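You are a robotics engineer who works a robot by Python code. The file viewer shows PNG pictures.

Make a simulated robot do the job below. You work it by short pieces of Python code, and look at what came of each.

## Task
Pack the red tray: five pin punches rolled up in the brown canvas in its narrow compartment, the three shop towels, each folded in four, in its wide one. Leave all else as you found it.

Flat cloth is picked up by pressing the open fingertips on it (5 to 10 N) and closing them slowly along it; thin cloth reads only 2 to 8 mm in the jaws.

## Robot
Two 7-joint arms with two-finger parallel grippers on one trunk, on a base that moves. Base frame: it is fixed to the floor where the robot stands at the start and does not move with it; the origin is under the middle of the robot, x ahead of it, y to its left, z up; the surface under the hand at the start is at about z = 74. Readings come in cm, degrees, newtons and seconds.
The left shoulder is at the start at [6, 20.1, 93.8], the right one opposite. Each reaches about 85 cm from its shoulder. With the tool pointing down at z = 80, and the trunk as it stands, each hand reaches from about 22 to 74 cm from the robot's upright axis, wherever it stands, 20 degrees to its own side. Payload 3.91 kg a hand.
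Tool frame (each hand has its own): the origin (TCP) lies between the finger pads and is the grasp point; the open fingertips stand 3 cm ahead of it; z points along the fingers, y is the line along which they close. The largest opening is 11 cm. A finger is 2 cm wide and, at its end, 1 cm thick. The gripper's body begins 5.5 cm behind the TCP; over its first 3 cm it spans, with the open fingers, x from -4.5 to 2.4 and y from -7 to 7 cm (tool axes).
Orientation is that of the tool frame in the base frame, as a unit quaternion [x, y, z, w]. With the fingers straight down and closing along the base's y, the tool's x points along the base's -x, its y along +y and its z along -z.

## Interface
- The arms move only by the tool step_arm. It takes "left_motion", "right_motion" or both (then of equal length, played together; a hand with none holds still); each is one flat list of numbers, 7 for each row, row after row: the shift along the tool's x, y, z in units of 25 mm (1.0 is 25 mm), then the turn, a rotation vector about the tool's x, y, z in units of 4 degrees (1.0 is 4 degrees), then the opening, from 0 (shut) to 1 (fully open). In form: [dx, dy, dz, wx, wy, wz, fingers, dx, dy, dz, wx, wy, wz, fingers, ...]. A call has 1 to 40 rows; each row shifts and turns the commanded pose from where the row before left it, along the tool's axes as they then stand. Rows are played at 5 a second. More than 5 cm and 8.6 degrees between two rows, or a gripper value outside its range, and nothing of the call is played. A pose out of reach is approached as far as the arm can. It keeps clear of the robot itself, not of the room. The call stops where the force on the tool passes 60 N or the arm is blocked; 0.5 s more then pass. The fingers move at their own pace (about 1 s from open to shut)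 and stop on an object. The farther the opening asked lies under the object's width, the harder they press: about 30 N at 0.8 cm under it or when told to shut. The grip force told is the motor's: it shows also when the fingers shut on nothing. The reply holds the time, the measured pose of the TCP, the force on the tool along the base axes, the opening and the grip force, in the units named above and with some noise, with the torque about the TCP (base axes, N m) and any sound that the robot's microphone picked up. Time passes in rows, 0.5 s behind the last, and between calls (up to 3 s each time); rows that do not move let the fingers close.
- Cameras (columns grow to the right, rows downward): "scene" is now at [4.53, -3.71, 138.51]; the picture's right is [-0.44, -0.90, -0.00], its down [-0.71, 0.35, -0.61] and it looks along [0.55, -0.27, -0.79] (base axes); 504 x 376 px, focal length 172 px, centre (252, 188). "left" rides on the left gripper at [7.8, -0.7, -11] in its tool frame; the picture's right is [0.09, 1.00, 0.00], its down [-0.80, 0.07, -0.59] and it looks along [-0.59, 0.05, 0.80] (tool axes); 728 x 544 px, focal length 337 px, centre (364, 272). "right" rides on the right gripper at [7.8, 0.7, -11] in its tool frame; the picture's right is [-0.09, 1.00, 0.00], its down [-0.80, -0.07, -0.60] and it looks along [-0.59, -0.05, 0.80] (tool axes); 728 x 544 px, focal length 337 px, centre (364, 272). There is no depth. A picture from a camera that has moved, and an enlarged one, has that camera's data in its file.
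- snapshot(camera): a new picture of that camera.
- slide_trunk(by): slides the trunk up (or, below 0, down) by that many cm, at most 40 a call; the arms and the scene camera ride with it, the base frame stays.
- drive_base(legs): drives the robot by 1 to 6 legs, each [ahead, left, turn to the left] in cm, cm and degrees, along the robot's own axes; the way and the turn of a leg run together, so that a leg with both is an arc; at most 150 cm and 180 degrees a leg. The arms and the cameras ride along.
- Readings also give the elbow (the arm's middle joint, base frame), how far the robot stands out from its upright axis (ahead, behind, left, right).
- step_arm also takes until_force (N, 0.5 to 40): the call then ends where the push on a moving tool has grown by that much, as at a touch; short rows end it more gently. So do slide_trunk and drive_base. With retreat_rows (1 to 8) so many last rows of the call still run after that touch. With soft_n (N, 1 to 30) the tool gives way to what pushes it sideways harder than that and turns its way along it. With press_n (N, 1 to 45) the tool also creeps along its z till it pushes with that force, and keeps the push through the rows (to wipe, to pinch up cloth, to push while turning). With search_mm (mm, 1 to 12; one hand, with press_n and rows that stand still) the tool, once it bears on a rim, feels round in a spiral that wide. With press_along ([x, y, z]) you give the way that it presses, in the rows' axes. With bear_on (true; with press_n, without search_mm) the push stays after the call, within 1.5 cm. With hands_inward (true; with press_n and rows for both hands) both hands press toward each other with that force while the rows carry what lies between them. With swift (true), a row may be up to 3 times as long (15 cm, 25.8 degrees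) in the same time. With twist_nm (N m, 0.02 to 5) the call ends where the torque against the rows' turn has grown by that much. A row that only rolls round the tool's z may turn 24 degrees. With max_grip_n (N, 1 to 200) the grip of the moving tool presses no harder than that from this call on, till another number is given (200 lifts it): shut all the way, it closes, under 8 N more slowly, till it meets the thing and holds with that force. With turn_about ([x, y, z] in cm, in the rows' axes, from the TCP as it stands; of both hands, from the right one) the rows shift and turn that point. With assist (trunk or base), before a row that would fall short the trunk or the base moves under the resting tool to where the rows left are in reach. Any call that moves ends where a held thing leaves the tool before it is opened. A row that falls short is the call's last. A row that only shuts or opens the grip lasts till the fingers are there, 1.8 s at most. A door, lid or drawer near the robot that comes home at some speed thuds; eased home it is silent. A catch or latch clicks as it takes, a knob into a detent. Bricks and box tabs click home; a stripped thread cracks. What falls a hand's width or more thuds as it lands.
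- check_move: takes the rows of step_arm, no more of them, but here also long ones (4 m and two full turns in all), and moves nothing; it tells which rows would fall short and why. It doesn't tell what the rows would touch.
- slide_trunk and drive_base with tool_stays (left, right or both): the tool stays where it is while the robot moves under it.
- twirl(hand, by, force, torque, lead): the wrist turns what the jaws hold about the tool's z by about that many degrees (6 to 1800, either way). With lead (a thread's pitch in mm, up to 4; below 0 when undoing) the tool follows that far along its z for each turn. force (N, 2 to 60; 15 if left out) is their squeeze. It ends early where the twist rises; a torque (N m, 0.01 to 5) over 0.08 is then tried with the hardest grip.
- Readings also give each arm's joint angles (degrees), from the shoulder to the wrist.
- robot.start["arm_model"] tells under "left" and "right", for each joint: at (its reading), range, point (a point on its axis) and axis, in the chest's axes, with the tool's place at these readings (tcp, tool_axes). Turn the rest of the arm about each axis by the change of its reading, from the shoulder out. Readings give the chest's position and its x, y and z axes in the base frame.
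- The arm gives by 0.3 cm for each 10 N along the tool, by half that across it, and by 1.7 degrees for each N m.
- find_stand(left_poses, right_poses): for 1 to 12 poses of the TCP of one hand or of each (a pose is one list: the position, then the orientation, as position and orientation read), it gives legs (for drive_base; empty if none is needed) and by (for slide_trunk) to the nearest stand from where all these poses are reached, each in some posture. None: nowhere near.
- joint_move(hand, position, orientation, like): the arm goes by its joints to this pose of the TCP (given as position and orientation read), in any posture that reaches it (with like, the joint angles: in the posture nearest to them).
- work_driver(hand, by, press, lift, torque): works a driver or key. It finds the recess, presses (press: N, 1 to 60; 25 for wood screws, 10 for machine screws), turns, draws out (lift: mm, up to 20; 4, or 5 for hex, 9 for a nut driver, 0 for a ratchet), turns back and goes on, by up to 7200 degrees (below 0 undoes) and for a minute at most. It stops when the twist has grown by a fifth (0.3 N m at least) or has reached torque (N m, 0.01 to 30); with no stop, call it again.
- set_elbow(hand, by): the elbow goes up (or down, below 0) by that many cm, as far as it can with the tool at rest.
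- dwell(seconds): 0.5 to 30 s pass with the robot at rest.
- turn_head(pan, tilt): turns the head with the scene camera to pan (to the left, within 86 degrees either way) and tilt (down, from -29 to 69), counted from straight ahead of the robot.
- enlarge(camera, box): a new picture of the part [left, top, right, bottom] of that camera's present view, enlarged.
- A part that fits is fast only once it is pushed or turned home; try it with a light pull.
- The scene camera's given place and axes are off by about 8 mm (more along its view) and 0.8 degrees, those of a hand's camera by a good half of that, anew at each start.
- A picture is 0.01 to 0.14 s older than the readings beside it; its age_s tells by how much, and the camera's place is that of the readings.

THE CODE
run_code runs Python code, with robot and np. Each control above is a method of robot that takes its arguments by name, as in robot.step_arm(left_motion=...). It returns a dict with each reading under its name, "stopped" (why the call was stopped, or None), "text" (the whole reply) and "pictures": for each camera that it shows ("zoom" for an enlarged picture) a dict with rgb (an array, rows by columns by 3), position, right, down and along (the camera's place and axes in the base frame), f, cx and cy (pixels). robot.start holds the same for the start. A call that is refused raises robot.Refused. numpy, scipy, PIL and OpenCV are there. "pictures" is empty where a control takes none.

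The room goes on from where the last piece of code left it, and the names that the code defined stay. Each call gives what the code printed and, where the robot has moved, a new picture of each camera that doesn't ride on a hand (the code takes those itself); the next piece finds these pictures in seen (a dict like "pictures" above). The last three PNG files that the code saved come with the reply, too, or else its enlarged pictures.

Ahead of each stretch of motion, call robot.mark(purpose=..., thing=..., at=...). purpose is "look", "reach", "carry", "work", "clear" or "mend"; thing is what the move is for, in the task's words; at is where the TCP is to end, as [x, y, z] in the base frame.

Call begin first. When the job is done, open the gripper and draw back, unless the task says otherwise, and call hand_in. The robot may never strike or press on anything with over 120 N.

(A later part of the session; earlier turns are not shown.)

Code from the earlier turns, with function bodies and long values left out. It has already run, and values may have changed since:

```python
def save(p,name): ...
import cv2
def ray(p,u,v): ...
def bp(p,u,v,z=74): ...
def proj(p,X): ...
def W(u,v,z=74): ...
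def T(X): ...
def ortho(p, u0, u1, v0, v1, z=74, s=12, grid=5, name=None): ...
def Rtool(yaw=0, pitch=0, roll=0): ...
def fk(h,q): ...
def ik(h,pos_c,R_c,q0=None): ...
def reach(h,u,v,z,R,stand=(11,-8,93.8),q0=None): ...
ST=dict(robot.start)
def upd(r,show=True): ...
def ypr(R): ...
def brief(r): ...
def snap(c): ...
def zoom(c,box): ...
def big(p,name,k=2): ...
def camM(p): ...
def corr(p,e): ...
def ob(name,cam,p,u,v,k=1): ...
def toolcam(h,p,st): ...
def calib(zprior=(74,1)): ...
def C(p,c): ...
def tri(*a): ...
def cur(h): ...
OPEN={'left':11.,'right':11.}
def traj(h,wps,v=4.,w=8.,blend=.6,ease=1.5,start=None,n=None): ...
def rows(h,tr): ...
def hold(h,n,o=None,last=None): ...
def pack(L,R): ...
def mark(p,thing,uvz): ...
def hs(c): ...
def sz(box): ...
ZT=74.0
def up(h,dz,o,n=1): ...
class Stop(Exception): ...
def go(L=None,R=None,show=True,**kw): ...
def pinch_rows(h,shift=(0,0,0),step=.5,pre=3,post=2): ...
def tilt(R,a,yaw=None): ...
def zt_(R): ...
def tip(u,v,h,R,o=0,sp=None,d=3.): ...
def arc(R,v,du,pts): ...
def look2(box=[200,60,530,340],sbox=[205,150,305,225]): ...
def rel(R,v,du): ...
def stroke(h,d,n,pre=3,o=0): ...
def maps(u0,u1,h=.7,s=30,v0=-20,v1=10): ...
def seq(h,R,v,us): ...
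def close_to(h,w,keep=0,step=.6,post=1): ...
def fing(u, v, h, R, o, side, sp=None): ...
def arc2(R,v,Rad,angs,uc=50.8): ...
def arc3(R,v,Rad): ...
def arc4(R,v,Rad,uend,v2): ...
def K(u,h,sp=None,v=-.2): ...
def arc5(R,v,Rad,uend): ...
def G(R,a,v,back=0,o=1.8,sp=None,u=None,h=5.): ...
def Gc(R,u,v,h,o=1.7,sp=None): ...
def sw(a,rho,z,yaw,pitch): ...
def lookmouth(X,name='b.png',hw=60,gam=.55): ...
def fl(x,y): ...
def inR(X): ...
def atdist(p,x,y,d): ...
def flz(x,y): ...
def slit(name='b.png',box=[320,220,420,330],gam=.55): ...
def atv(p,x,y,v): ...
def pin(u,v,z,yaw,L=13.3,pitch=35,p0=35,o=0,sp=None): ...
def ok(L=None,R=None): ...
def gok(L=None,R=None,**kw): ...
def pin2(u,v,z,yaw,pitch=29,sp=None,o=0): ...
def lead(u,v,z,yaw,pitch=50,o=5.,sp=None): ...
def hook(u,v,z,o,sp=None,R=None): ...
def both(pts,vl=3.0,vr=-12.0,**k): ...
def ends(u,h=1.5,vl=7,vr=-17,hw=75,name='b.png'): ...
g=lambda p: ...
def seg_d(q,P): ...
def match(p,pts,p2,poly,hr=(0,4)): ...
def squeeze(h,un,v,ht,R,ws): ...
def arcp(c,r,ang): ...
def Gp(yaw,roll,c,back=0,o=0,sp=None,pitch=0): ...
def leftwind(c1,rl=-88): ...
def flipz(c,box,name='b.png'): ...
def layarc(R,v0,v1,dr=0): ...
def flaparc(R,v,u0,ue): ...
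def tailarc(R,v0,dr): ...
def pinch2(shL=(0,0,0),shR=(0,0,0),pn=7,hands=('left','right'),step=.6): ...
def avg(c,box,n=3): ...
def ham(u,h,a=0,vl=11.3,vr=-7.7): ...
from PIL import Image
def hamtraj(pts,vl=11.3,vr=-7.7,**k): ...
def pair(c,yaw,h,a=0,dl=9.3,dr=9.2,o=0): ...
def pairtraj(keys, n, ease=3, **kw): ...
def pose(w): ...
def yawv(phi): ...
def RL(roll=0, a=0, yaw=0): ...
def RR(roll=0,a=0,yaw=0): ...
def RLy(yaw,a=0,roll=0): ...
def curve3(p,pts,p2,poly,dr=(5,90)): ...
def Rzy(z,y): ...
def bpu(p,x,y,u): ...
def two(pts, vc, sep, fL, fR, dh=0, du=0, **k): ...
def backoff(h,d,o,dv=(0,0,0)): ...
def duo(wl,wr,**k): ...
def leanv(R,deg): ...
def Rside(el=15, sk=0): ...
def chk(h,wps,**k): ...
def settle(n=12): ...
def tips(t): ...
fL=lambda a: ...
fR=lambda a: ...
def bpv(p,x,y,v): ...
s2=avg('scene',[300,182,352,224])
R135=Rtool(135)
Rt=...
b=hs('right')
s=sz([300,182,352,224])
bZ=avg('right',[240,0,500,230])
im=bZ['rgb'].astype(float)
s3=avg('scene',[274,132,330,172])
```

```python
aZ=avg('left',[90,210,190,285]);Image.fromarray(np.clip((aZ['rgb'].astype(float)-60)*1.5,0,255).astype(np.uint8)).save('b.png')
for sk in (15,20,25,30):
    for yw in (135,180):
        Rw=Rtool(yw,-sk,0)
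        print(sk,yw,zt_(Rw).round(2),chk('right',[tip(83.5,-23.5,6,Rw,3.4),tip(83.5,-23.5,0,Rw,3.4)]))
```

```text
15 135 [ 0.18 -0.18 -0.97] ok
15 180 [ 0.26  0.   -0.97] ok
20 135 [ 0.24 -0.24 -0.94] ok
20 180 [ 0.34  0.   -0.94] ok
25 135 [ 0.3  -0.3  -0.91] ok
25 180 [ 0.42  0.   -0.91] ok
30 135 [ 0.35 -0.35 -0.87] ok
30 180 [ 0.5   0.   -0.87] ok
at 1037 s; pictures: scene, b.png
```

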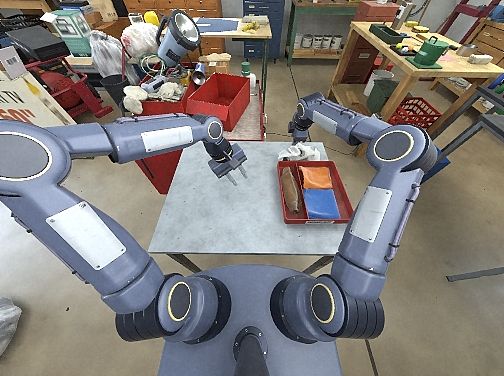

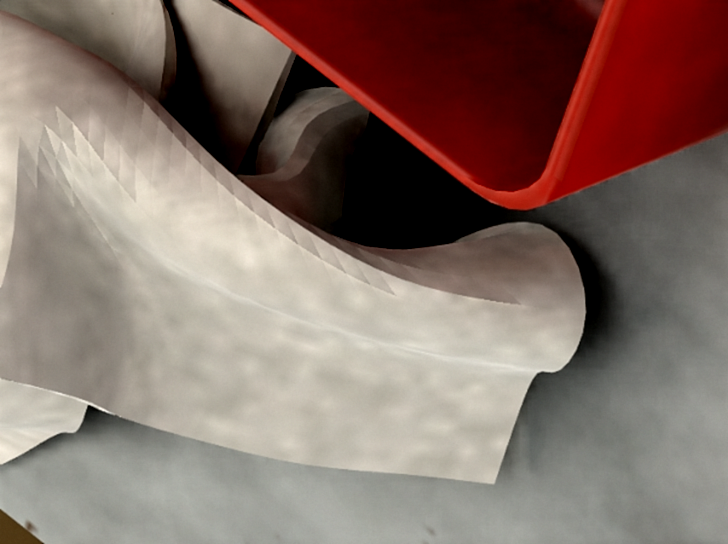

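```python
e=curve3(aZ,[(495,484),(400,474),(300,462),(200,440),(100,405)],s3,np.array([(70,408),(78,403),(130,360),(180,335),(220,320),(275,300)])/2)
e=curve3(aZ,[(515,425),(535,375)],s3,np.array([(78,403),(85,440),(90,468),(70,490)])/2)
for sk in (0,5,8,11):
    for yw in (135,150,180):
        Rw=Rtool(yw,-sk,0)
        print(sk,yw,chk('right',[tip(83.3,-23.6,6,Rw,3.4),tip(83.3,-23.6,0,Rw,3.4)])[:60])
```

```text
(495, 484) [ 84.43 -21.98  74.29] 0.0
(400, 474) [ 83.75 -22.58  75.88] 0.0
(300, 462) [ 82.75 -23.    77.66] 0.0
(200, 440) [ 82.81 -24.09  78.42] 0.0
(100, 405) [ 79.23 -23.1   81.6 ] 0.0
(515, 425) [ 83.42 -22.3   73.88] 0.1
(535, 375) [ 81.96 -22.21  74.05] 0.0
0 135 right hand would fall short: row 7, 8 (row 7: joint 4 at its
0 150 right hand would fall short: row 9, 10 (row 9: joint 4 at it
0 180 right hand would fall short: row 11, 12, 13 (row 11: joint 4
5 135 ok
5 150 ok
5 180 ok
8 135 ok
8 150 ok
8 180 ok
11 135 ok
11 150 ok
11 180 ok
at 1037 s; pictures: scene
```

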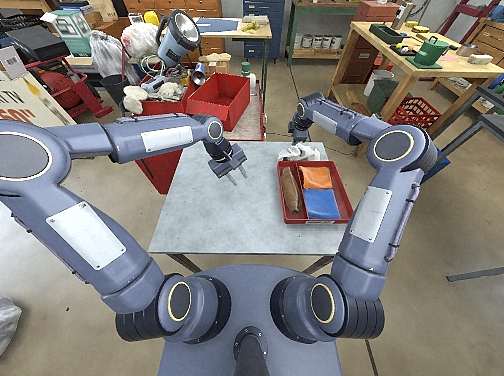

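```python
Rw=Rtool(135,-7,0);dw=np.array([-1,-1])/2**.5;cW=np.array([84.65,-22.1])+dw*1.85
mark('reach','white shop towel',(cW[0],cW[1],77.2))
Rt=traj('right',[tip(83,-23.5,9.5,Rw,3),tip(cW[0],cW[1],5.5,Rw,3)],v=2.5,w=7.5)
r=gok(None,Rt)
bZ=avg('right',[250,90,510,285]);im=bZ['rgb'].astype(float);Image.fromarray(np.clip((im-90)*1.6,0,255).astype(np.uint8)).save('b.png')
ortho(bZ,78,90,-30,-17,z=ZT+.15,s=45,grid=1,name='a.png');
```

```text
t=1039.0 stop=None
 left: uvz=[54.87 -2.81 91.67] z=[ 0.   -0.35 -0.94] y=[-0.5   0.81 -0.3 ] F=[1.7 0.6 1. ] w=3.48 g=0.1 q=[7, 29, 36, 99, -20, 58, 66]
 right: uvz=[ 83.05 -23.05  82.43] z=[ 0.09 -0.08 -0.99] y=[-0.71 -0.71 -0.01] F=[-0.4  0.8 -1.5] w=3.12 g=0.1 q=[-8, 84, 21, 2, -46, 93, -129] 
  ["right joints allow a turn about the tool's z of: [0.0, 0.0]"] chest z 93.62
at 1039 s; pictures: scene, b.png, a.png
```

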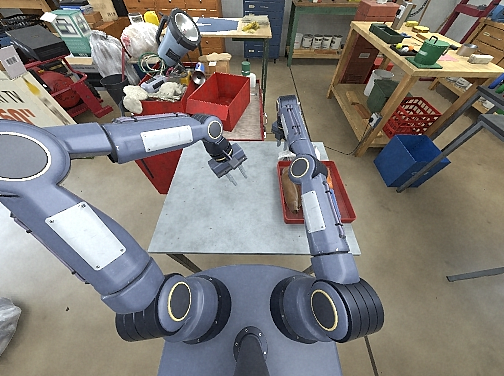

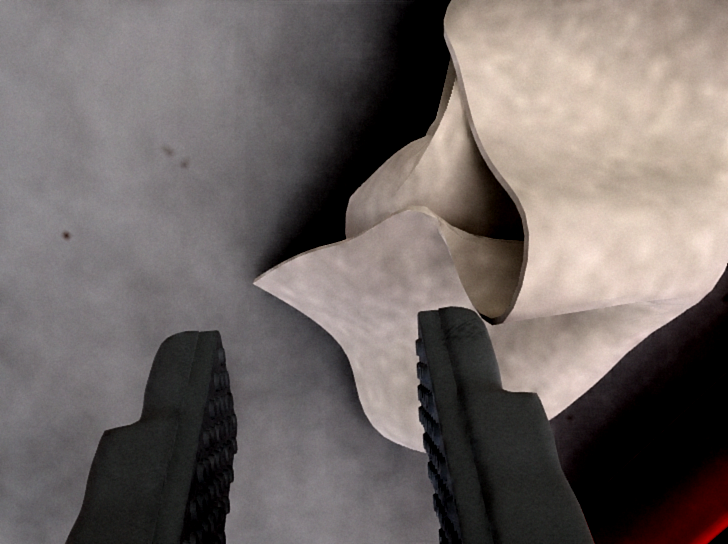

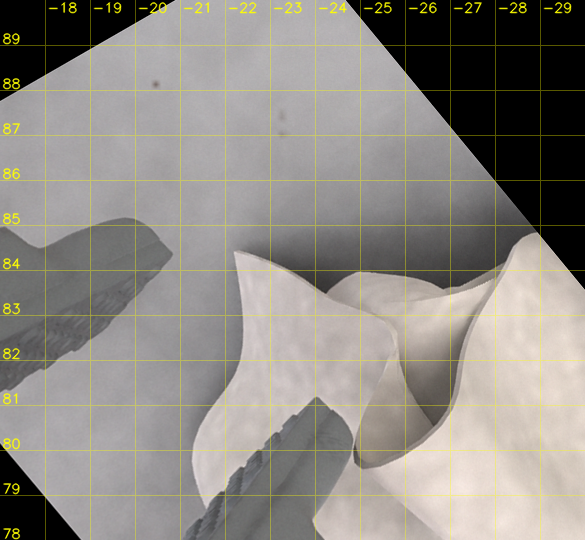

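```python
Rw=Rtool(135,-13,0);side=np.array([1,-1])/2**.5;cW=np.array([84.5,-22.2])+dw*1.2+side*.35
r=gok(None,traj('right',[tip(cW[0],cW[1],2.2,Rw,3),tip(cW[0],cW[1],0.45,Rw,3,.7)],v=1.3),until_force=5,show=False);print(r['stopped'])
bZ0=avg('right',[270,120,490,285])
r=pinch2(shR=(dw[0]*.5,dw[1]*.5,0),pn=6,hands=('right',))
bZ=avg('right',[270,120,490,285]);im=np.hstack([bZ0['rgb'],bZ['rgb']]).astype(float);Image.fromarray(np.clip((im-60)*1.5,0,255).astype(np.uint8)).save('b.png')
aZ=avg('left',[60,180,220,300]);Image.fromarray(aZ['rgb']).save('a.png')
```

```text
None
{'right': (0.0, 22.3, array([ 83.24, -23.28,  77.45]))}
at 1045 s; pictures: scene, b.png, a.png
```

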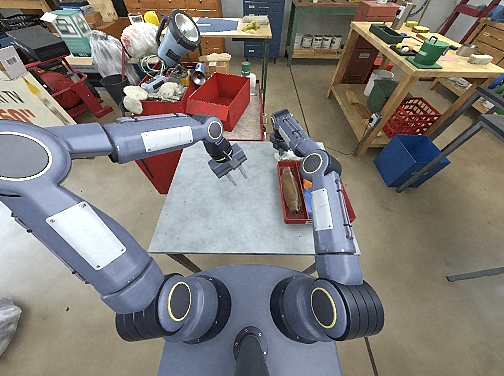

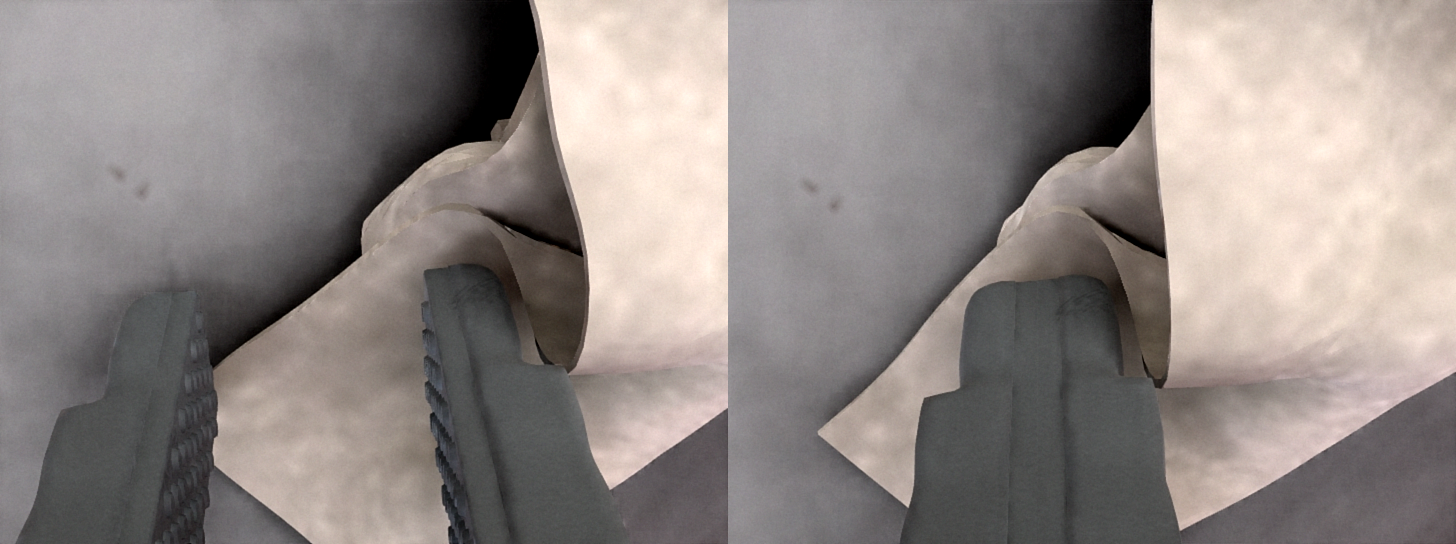

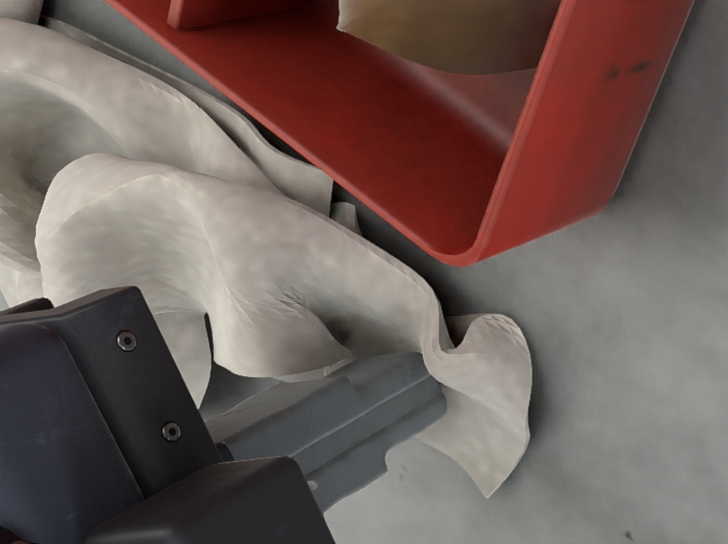

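```python
print(tri((bZ,818-728,432),(aZ,487,497)),T(bp(bZ,90,432,74.1)).round(2),cur('right')[0]+3*zt_(cur('right')[1]))
ortho(bZ,79,89,-28,-17,z=ZT+.15,s=50,grid=1,name='a.png');
```

```text
(array([ 85.31, -20.29,  74.23]), np.float64(0.06)) [ 85.26 -20.3   74.1 ] [ 83.70010382 -23.76951348  74.52584589]
at 1045 s; pictures: a.png
```

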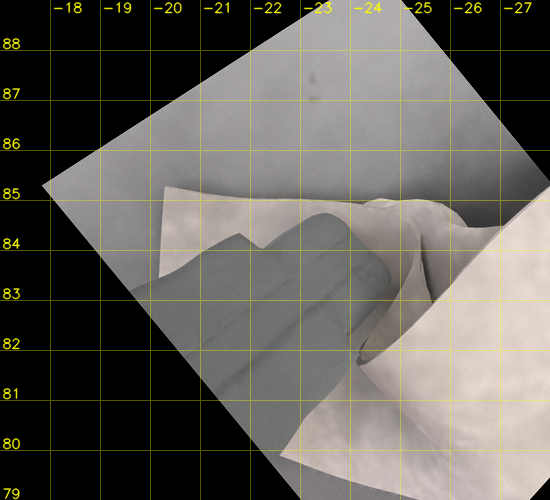

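```python
mark('mend','white shop towel',(80.8,-16,77.2))
tp=np.array([85.28,-20.3]);c2=tp+dw*2.25;R9=Rtool(135,-10,0)
r=gok(None,traj('right',[tip(83.75,-23.5,1.3,Rw,.8,.8),tip(c2[0],c2[1],1.2,R9,2.8,1),tip(c2[0],c2[1],.4,R9,2.8,.6)],v=1,blend=.4),show=False)
bZ0=avg('right',[270,120,490,285])
c3=c2+[-3.2,6]
r=gok(None,traj('right',[tip(c3[0],c3[1],.2,Rtool(135),2.8)],v=.9,w=2),press_n=4,show=False)
bZ=avg('right',[270,120,490,285]);im=np.hstack([bZ0['rgb'],bZ['rgb']]).astype(float);Image.fromarray(np.clip((im-60)*1.5,0,255).astype(np.uint8)).save('b.png');brief(r)
aZ=avg('left',[80,190,260,320]);Image.fromarray(aZ['rgb']).save('a.png')
```

```text
t=1048.2 stop=None
 left: uvz=[54.87 -2.8  91.66] z=[ 0.   -0.35 -0.94] y=[-0.5   0.81 -0.3 ] F=[1.2 0.6 0.9] w=3.48 g=0.0 q=[7, 29, 36, 99, -20, 58, 66]
 right: uvz=[ 80.57 -16.05  77.32] z=[ 0.   -0.01 -1.  ] y=[-0.7  -0.71  0.  ] F=[ 0.8 -0.6  4.8] w=2.8 g=0.3 q=[-9, 85, 25, 11, -45, 89, -120] 
  ["right joints allow a turn about the tool's z of: [290.0, -50.0]"] chest z 93.77
at 1048 s; pictures: scene, b.png, a.png
```

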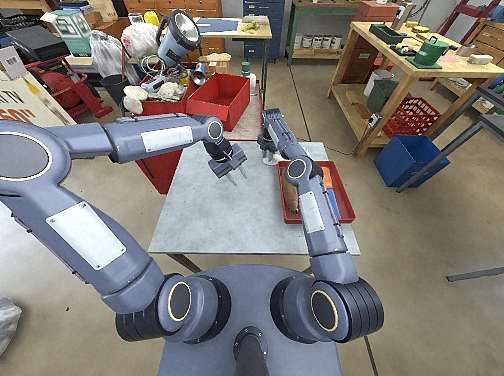

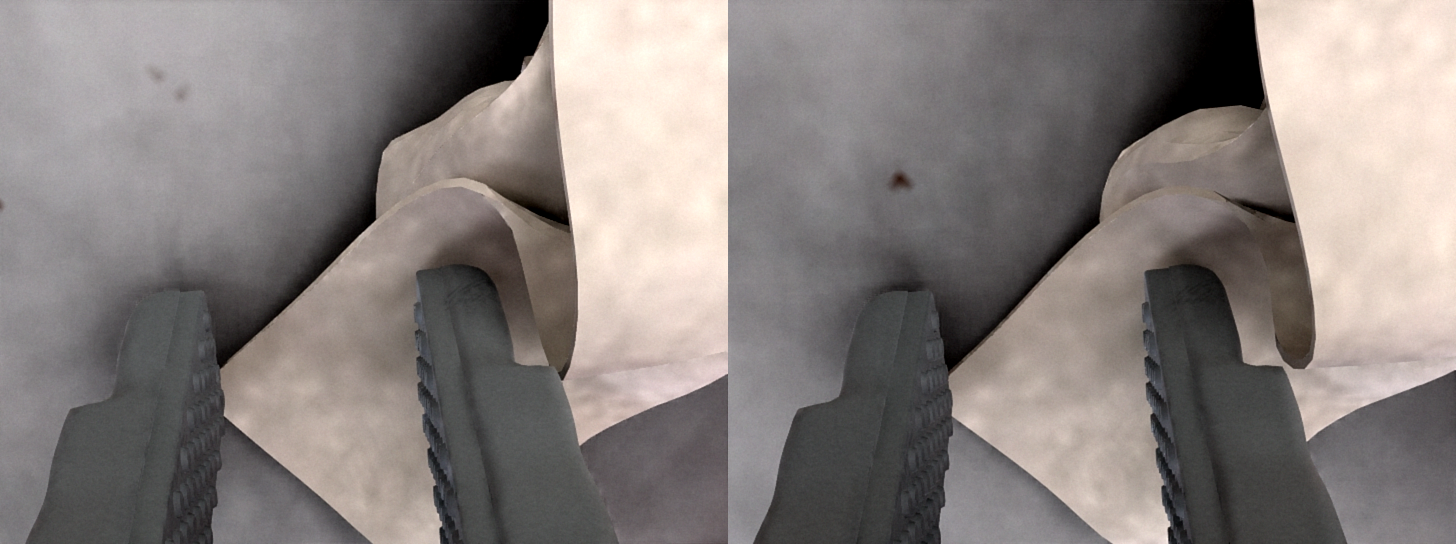

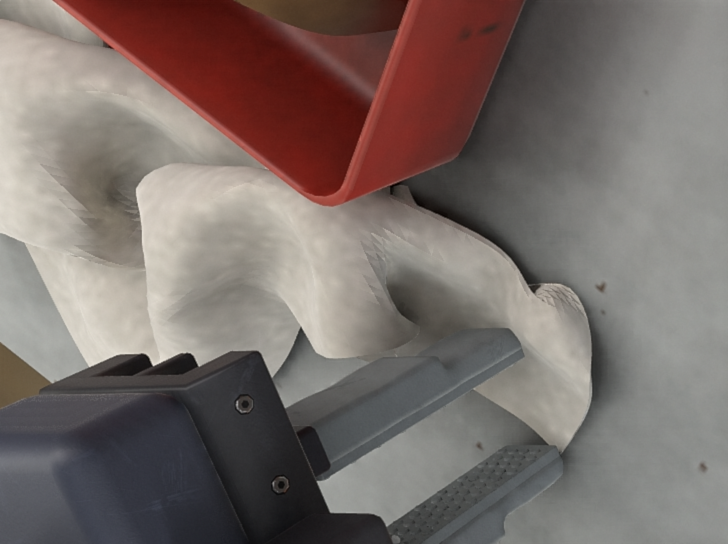

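```python
print(cur('right')[0],cur('left')[0],OPEN)
pr=hs('right');ps=hs('scene');pl=hs('left')
Image.fromarray(g(pr)).save('r.png');big(ps,'s.png',2);Image.fromarray(g(pl)).save('l.png')
```

```text
[ 80.5673959  -16.04891639  77.32      ] [54.87040108 -2.80072946 91.66      ] {'left': 3.5, 'right': 2.8}
at 1048 s; pictures: r.png, s.png, l.png
```

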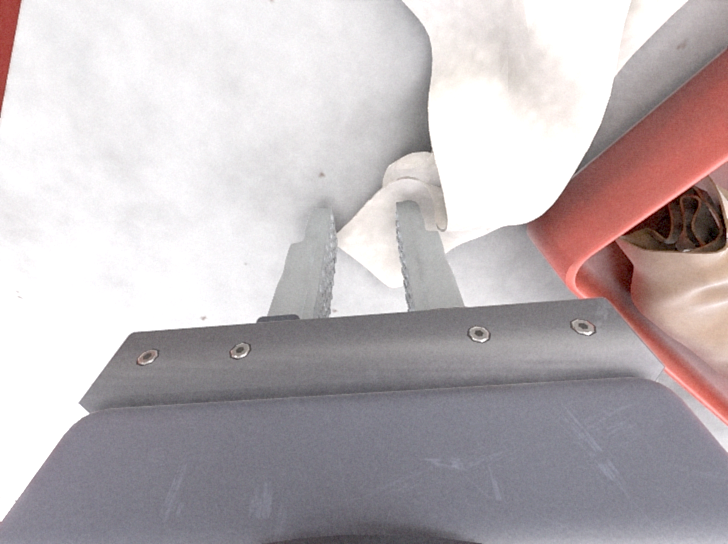

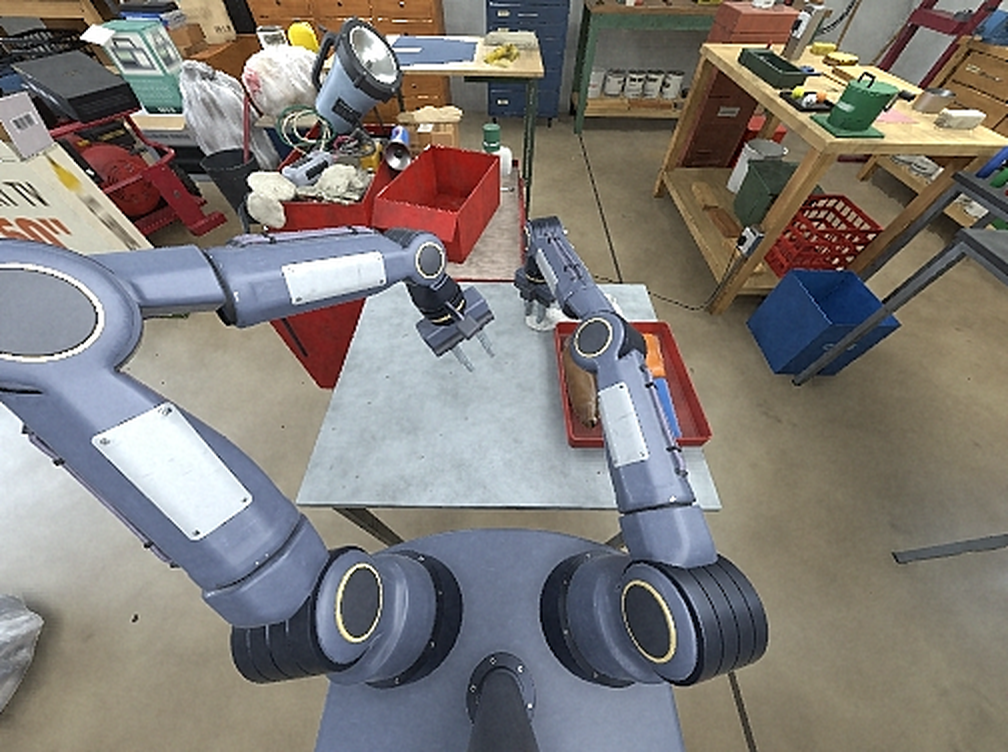

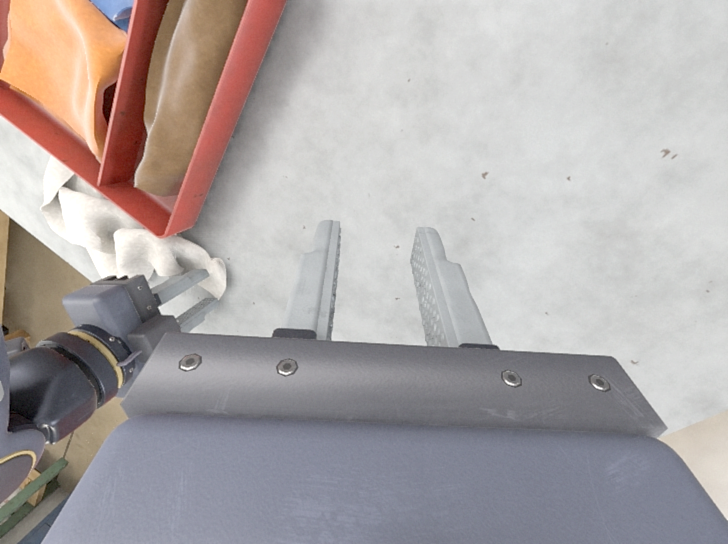

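```python
z=avg('right',[270,110,490,330]);Image.fromarray(z['rgb']).save('r.png')
z2=avg('left',[120,210,270,340]);Image.fromarray(z2['rgb']).save('l.png')
p,R=cur('right');print(p,T(R.apply([1,0,0])),T(R.apply([0,1,0])),zt_(R))
print(ST['right_contact_force'],ST['right_gripper_width'])
for xy in [(338,235),(385,190),(397,287),(445,230)]:
    print(xy,T(bp(pr,*xy,z=74.2)).round(2))
```

```text
[ 80.5673959  -16.04891639  77.32      ] [ 0.70976439 -0.7044213   0.00501334] [-0.70443864 -0.70975441  0.00385703] [ 8.41266037e-04 -6.26917811e-03 -9.99979995e-01]
[0.5, -0.9, 4.8] 2.8
(338, 235) [ 81.02 -14.58  74.2 ]
(385, 190) [ 80.79 -17.78  74.2 ]
(397, 287) [ 76.55 -14.02  74.2 ]
(445, 230) [ 77.17 -18.11  74.2 ]
at 1048 s; pictures: r.png, l.png
```

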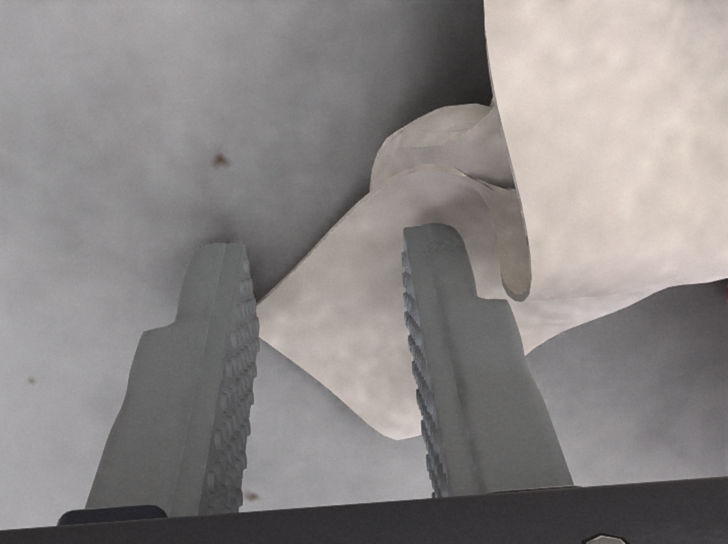

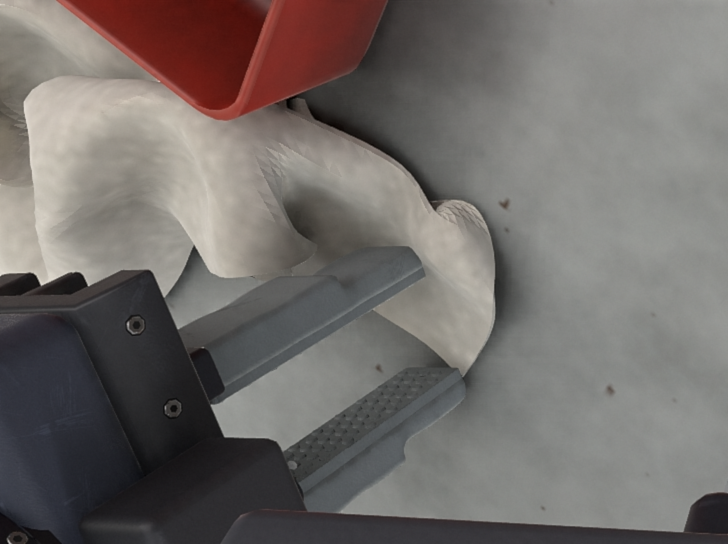

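```python
dw3=np.array([-1,-1,0])/2**.5;ex3=np.array([1,-1,0])/2**.5
a=np.radians(3.0)
Rw=Rzy(dw3*np.sin(a)+[0,0,-np.cos(a)],dw3*np.cos(a)+[0,0,np.sin(a)])
p,R=cur('right');t0=p+3*zt_(R);print(t0)
t1=t0+dw3*.6-ex3*.65
print(t1)
wps=[tip(t0[0],t0[1],1.0,R,2.8,1.),tip(t1[0],t1[1],1.0,Rw,2.5,1.),tip(t1[0],t1[1],.45,Rw,2.5,.5)]
tr=traj('right',wps,blend=.3)
print(len(tr),ok(None,tr))
mark('mend','white shop towel',tr[-1][0])
gok(None,tr)
r=go(None,hold('right',3),press_n=6.5)
z=avg('right',[270,110,490,330]);Image.fromarray(z['rgb']).save('r.png')
z2=avg('left',[120,210,270,340]);Image.fromarray(z2['rgb']).save('l.png')
```

```text
[ 80.5699197  -16.06772392  74.32006002]
[ 79.68603623 -16.03236858  74.32006002]
5 True
t=1049.9 stop=None
 left: uvz=[54.87 -2.8  91.67] z=[ 0.   -0.35 -0.94] y=[-0.5   0.81 -0.3 ] F=[1.3 1.  0.7] w=3.48 g=0.0 q=[7, 29, 36, 99, -20, 58, 66]
 right: uvz=[ 79.75 -15.77  77.27] z=[-0.04 -0.03 -1.  ] y=[-0.71 -0.71  0.04] F=[0.3 0.5 0.4] w=2.4 g=0.0 q=[-10, 86, 24, 9, -45, 93, -120] 
  ["right joints allow a turn about the tool's z of: [290.0, -50.0]"] chest z 93.77
t=1050.7 stop=None
 left: uvz=[54.86 -2.8  91.65] z=[ 0.   -0.35 -0.94] y=[-0.5   0.81 -0.3 ] F=[1.3 1.1 0.5] w=3.48 g=0.0 q=[7, 29, 36, 99, -20, 58, 66]
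 right: uvz=[ 79.74 -15.77  77.2 ] z=[-0.03 -0.03 -1.  ] y=[-0.71 -0.71  0.04] F=[0.9 0.8 8.3] w=2.4 g=0.0 q=[-10, 86, 24, 10, -45, 92, -120] 
  ["right joints allow a turn about the tool's z of: [290.0, -50.0]"] chest z 93.77
at 1051 s; pictures: scene, r.png, l.png
```

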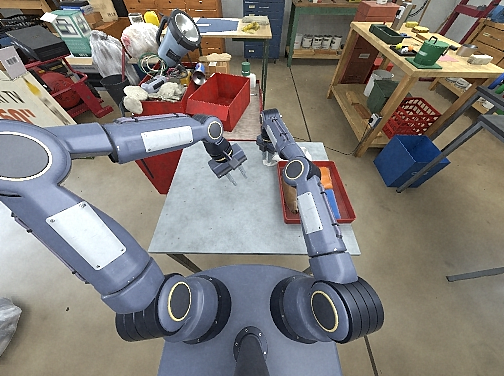

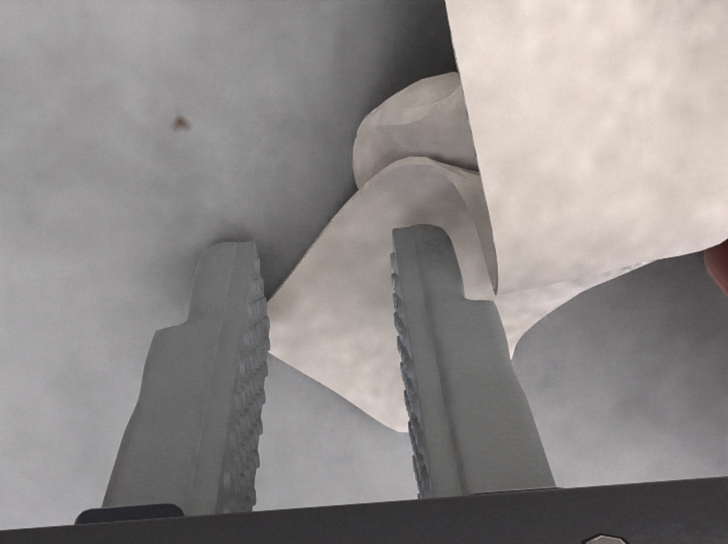

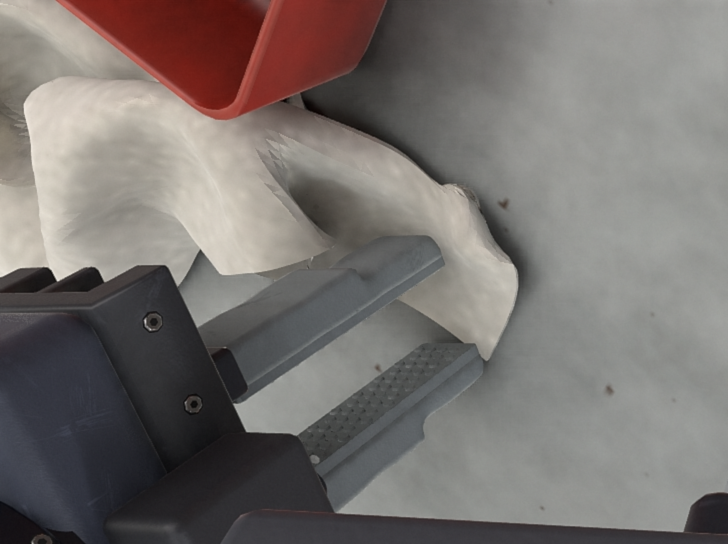

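```python
mark('reach','white shop towel',cur('right')[0])
r=pinch2(shR=dw3*.1,pn=7.5,hands=('right',),step=.4)
z=avg('right',[270,110,490,330]);Image.fromarray(z['rgb']).save('r.png')
z2=avg('left',[120,210,270,340]);Image.fromarray(z2['rgb']).save('l.png')
```

```text
{'right': (0.0, 23.7, array([ 79.72, -15.82,  77.22]))}
at 1055 s; pictures: scene, r.png, l.png
```

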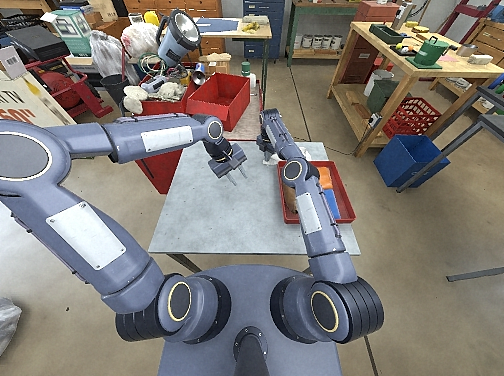

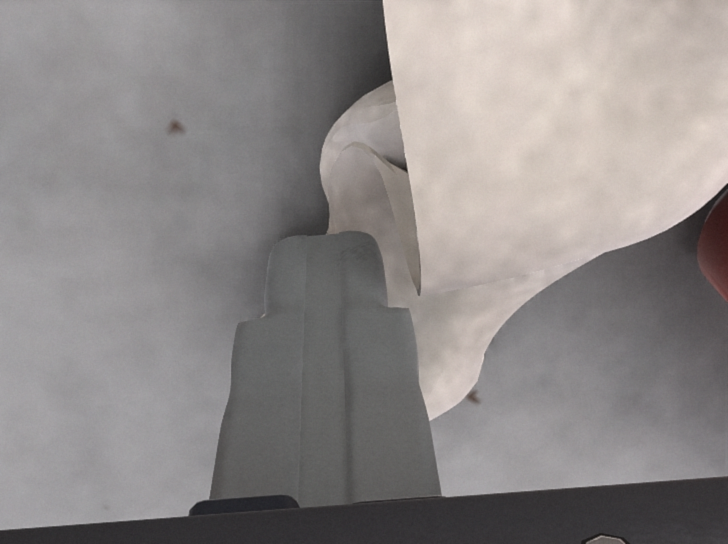

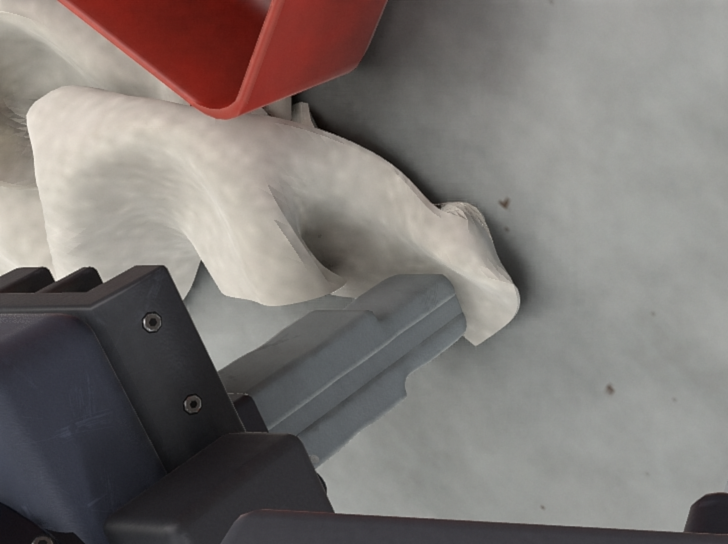

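```python
print(T(np.array(z2['position'])),T(np.array(z['position'])))
for xy in [(478,343),(520,300),(470,205),(440,205),(300,103)]:
    print(xy,[T(bp(z2,*xy,z=zz)).round(2) for zz in (74.15,75,76)])
p,R=cur('right');
q=[proj(z2,W(*(p+3*zt_(R)+sx*T(R.apply([1,0,0]))+sy*T(R.apply([0,1,0]))))) for sx in(-1,1) for sy in(-1,0,1)]
print(np.round(q))
z3=avg('left',[170,240,240,305]);im=z3['rgb'].copy();im=np.ascontiguousarray(im)
for sx in(-1,1):
  for sy in(-1,0,1):
    x,y=proj(z3,W(*(p+3*zt_(R)+sx*T(R.apply([1,0,0]))+sy*T(R.apply([0,1,0])))));cv2.circle(im,(int(x),int(y)),2,(255,0,0),-1)
Image.fromarray(im).save('l.png')
z4=avg('left',[10,130,270,330]);Image.fromarray(z4['rgb']).save('l2.png')
z5=avg('right',[300,0,728,320]);Image.fromarray(z5['rgb']).save('r.png')
```

```text
[ 48.22820181  -3.87766264 103.88698   ] [ 85.0142641  -21.24803478  88.42318519]
(478, 343) [array([ 79.6 , -13.96,  74.15]), array([ 78.71, -13.67,  75.  ]), array([ 77.65, -13.33,  76.  ])]
(520, 300) [array([ 77.26, -13.54,  74.15]), array([ 76.43, -13.26,  75.  ]), array([ 75.46, -12.93,  76.  ])]
(470, 205) [array([ 75.68, -16.05,  74.15]), array([ 74.89, -15.7 ,  75.  ]), array([ 73.97, -15.29,  76.  ])]
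(440, 205) [array([ 76.37, -16.79,  74.15]), array([ 75.56, -16.42,  75.  ]), array([ 74.62, -15.98,  76.  ])]
(300, 103) [array([ 76.68, -21.57,  74.15]), array([ 75.87, -21.06,  75.  ]), array([ 74.91, -20.47,  76.  ])]
[[462. 331.]
 [451. 301.]
 [439. 270.]
 [407. 331.]
 [395. 301.]
 [383. 271.]]
at 1055 s; pictures: l.png, l2.png, r.png
```

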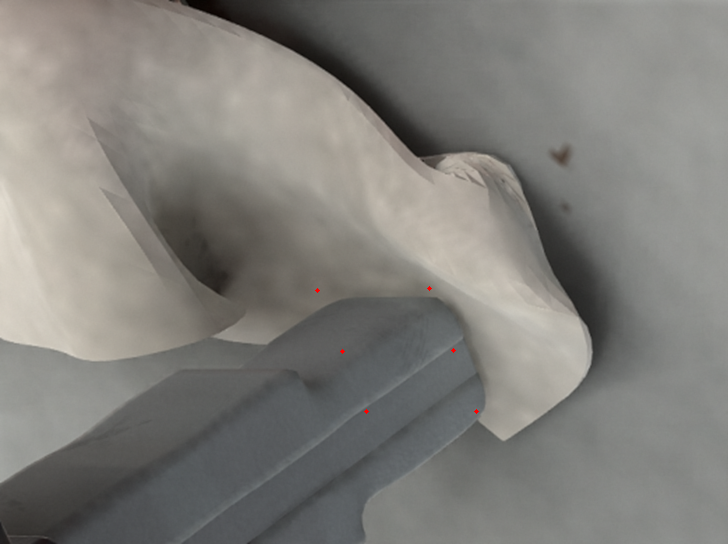

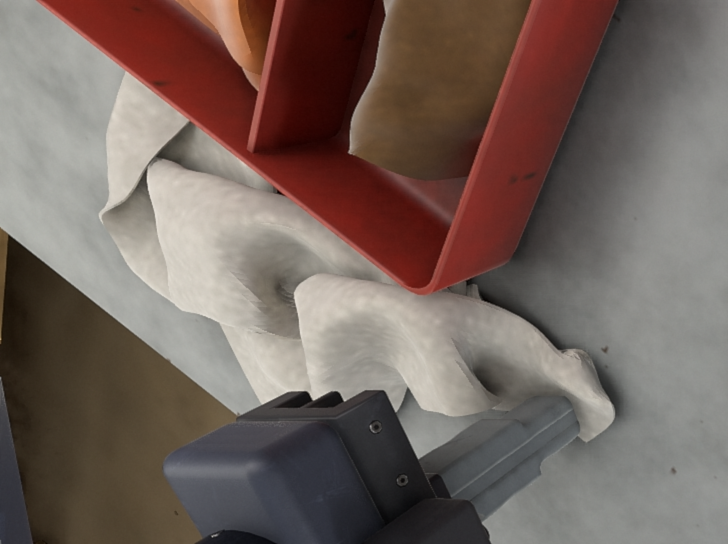

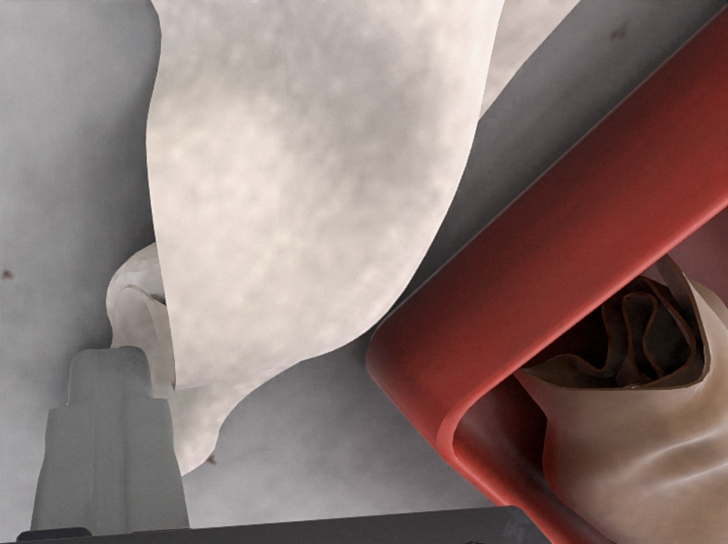

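```python
p,R=cur('right');t0=p+3*zt_(R)
Rg=Rtool(95)
wps=[tip(t0[0],t0[1]+.1,2.0,R,.3,1.5),tip(78.2,-14.9,2.9,Rtool(115),2.5),tip(77.2,-14.6,2.6,Rg,4.8)]
tr=traj('right',wps,blend=.5)
print(len(tr),ok(None,tr))
mark('mend','white shop towel',[77.2,-14.6,77.1])
gok(None,tr)
z=avg('right',[200,60,540,330]);Image.fromarray(z['rgb']).save('r.png')
z2=avg('left',[140,210,270,330]);Image.fromarray(z2['rgb']).save('l.png')
```

```text
8 True
t=1056.6 stop=None
 left: uvz=[54.87 -2.81 91.66] z=[ 0.   -0.35 -0.94] y=[-0.5   0.81 -0.3 ] F=[1.7 1.2 0.9] w=3.48 g=0.1 q=[7, 29, 36, 99, -20, 58, 66]
 right: uvz=[ 77.1  -14.58  79.51] z=[-0.  0. -1.] y=[-1.   -0.09  0.  ] F=[ 0.   0.7 -1.1] w=4.8 g=0.0 q=[-8, 72, 21, 36, -40, 81, -71] 
  ["right joints allow a turn about the tool's z of: [250.0, -100.0]"] chest z 93.76
at 1057 s; pictures: scene, r.png, l.png
```

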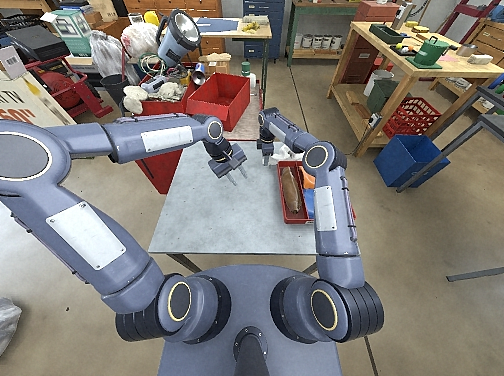

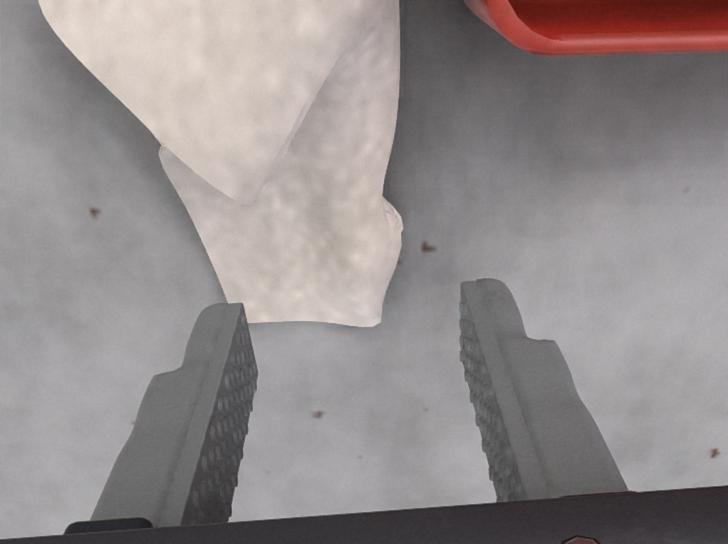

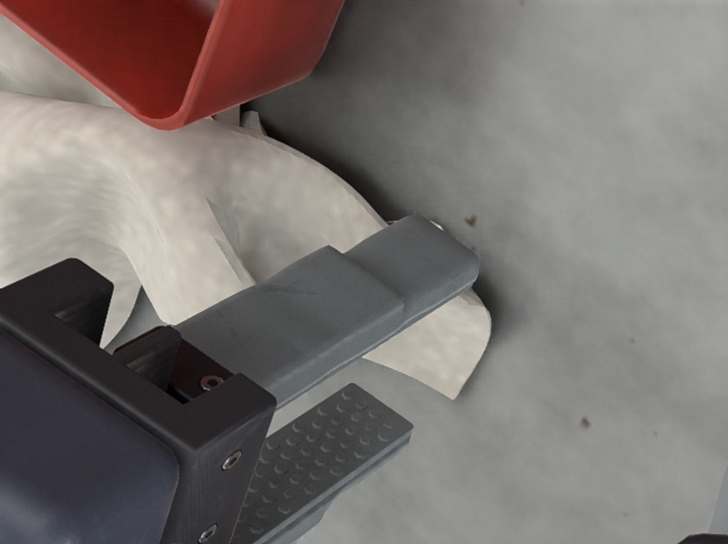

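```python
print('tip',[T(bp(z2,455,400,z=zz)).round(2) for zz in (74.15,74.6,75)])
print('tip R',[T(bp(z,236,322,z=zz)).round(2) for zz in (74.15,74.6,75)], tri((z,236,322),(z2,455,400)))
print('ridge end',tri((z,378,325),(z2,491,325)))
for xy in [(162,150),(200,235),(400,225),(385,195),(398,100)]:
    print(xy,[T(bp(z,*xy,z=zz)).round(2) for zz in (74.15,75,76)])
print('cusp',tri((z,247,204),(z2,255,290)))
ps=sz([230,130,330,200]);Image.fromarray(ps['rgb']).save('s.png')
```

```text
tip [array([ 80.11, -13.28,  74.15]), array([ 79.63, -13.14,  74.6 ]), array([ 79.2 , -13.01,  75.  ])]
tip R [array([ 80.26, -13.43,  74.15]), array([ 80.17, -13.67,  74.6 ]), array([ 80.1 , -13.88,  75.  ])] (array([ 80.29, -13.34,  73.98]), np.float64(0.01))
ridge end (array([ 76.51, -13.41,  74.66]), np.float64(0.18))
(162, 150) [array([ 81.48, -17.93,  74.15]), array([ 81.26, -18.15,  75.  ]), array([ 81.  , -18.41,  76.  ])]
(200, 235) [array([ 80.89, -15.88,  74.15]), array([ 80.7 , -16.21,  75.  ]), array([ 80.47, -16.59,  76.  ])]
(400, 225) [array([ 75.87, -16.08,  74.15]), array([ 75.94, -16.4 ,  75.  ]), array([ 76.02, -16.77,  76.  ])]
(385, 195) [array([ 76.26, -16.83,  74.15]), array([ 76.31, -17.11,  75.  ]), array([ 76.36, -17.43,  76.  ])]
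(398, 100) [array([ 76.02, -18.95,  74.15]), array([ 76.07, -19.11,  75.  ]), array([ 76.14, -19.31,  76.  ])]
cusp (array([ 78.96, -17.87,  76.85]), np.float64(0.39))
at 1057 s; pictures: s.png
```

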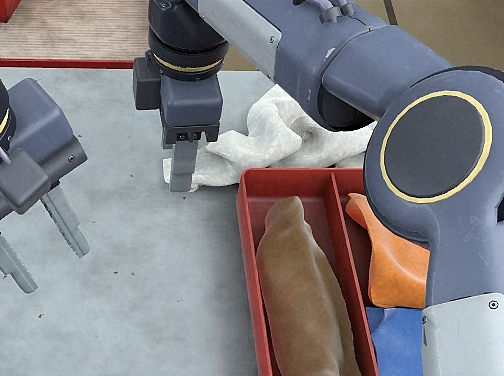

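```python
Rg=Rtool(93)
tr=traj('right',[tip(77.6,-14.4,1.4,Rg,4.0,1.),tip(77.6,-14.4,.3,Rg,4.0,.7)],blend=.3)
mark('reach','white shop towel',[77.6,-14.4,77.1])
gok(None,tr)
r=pinch2(shR=(0,0,0),pn=6,hands=('right',),step=.6)
z=avg('right',[200,60,540,330]);Image.fromarray(z['rgb']).save('r.png')
z2=avg('left',[140,210,270,330]);Image.fromarray(z2['rgb']).save('l.png')
```

```text
t=1057.8 stop=None
 left: uvz=[54.87 -2.81 91.66] z=[ 0.   -0.35 -0.94] y=[-0.5   0.81 -0.3 ] F=[1.6 1.1 0.8] w=3.48 g=0.0 q=[7, 29, 36, 99, -20, 58, 66]
 right: uvz=[ 77.62 -14.45  77.25] z=[ 0.  0. -1.] y=[-1.   -0.06 -0.  ] F=[-0.1  1.3 -1.5] w=4.0 g=0.1 q=[-7, 75, 20, 34, -40, 80, -69] 
  ["right joints allow a turn about the tool's z of: [250.0, -100.0]"] chest z 93.76
{'right': (0.24, 30.1, array([ 77.59, -14.48,  77.16]))}
at 1063 s; pictures: scene, r.png, l.png
```

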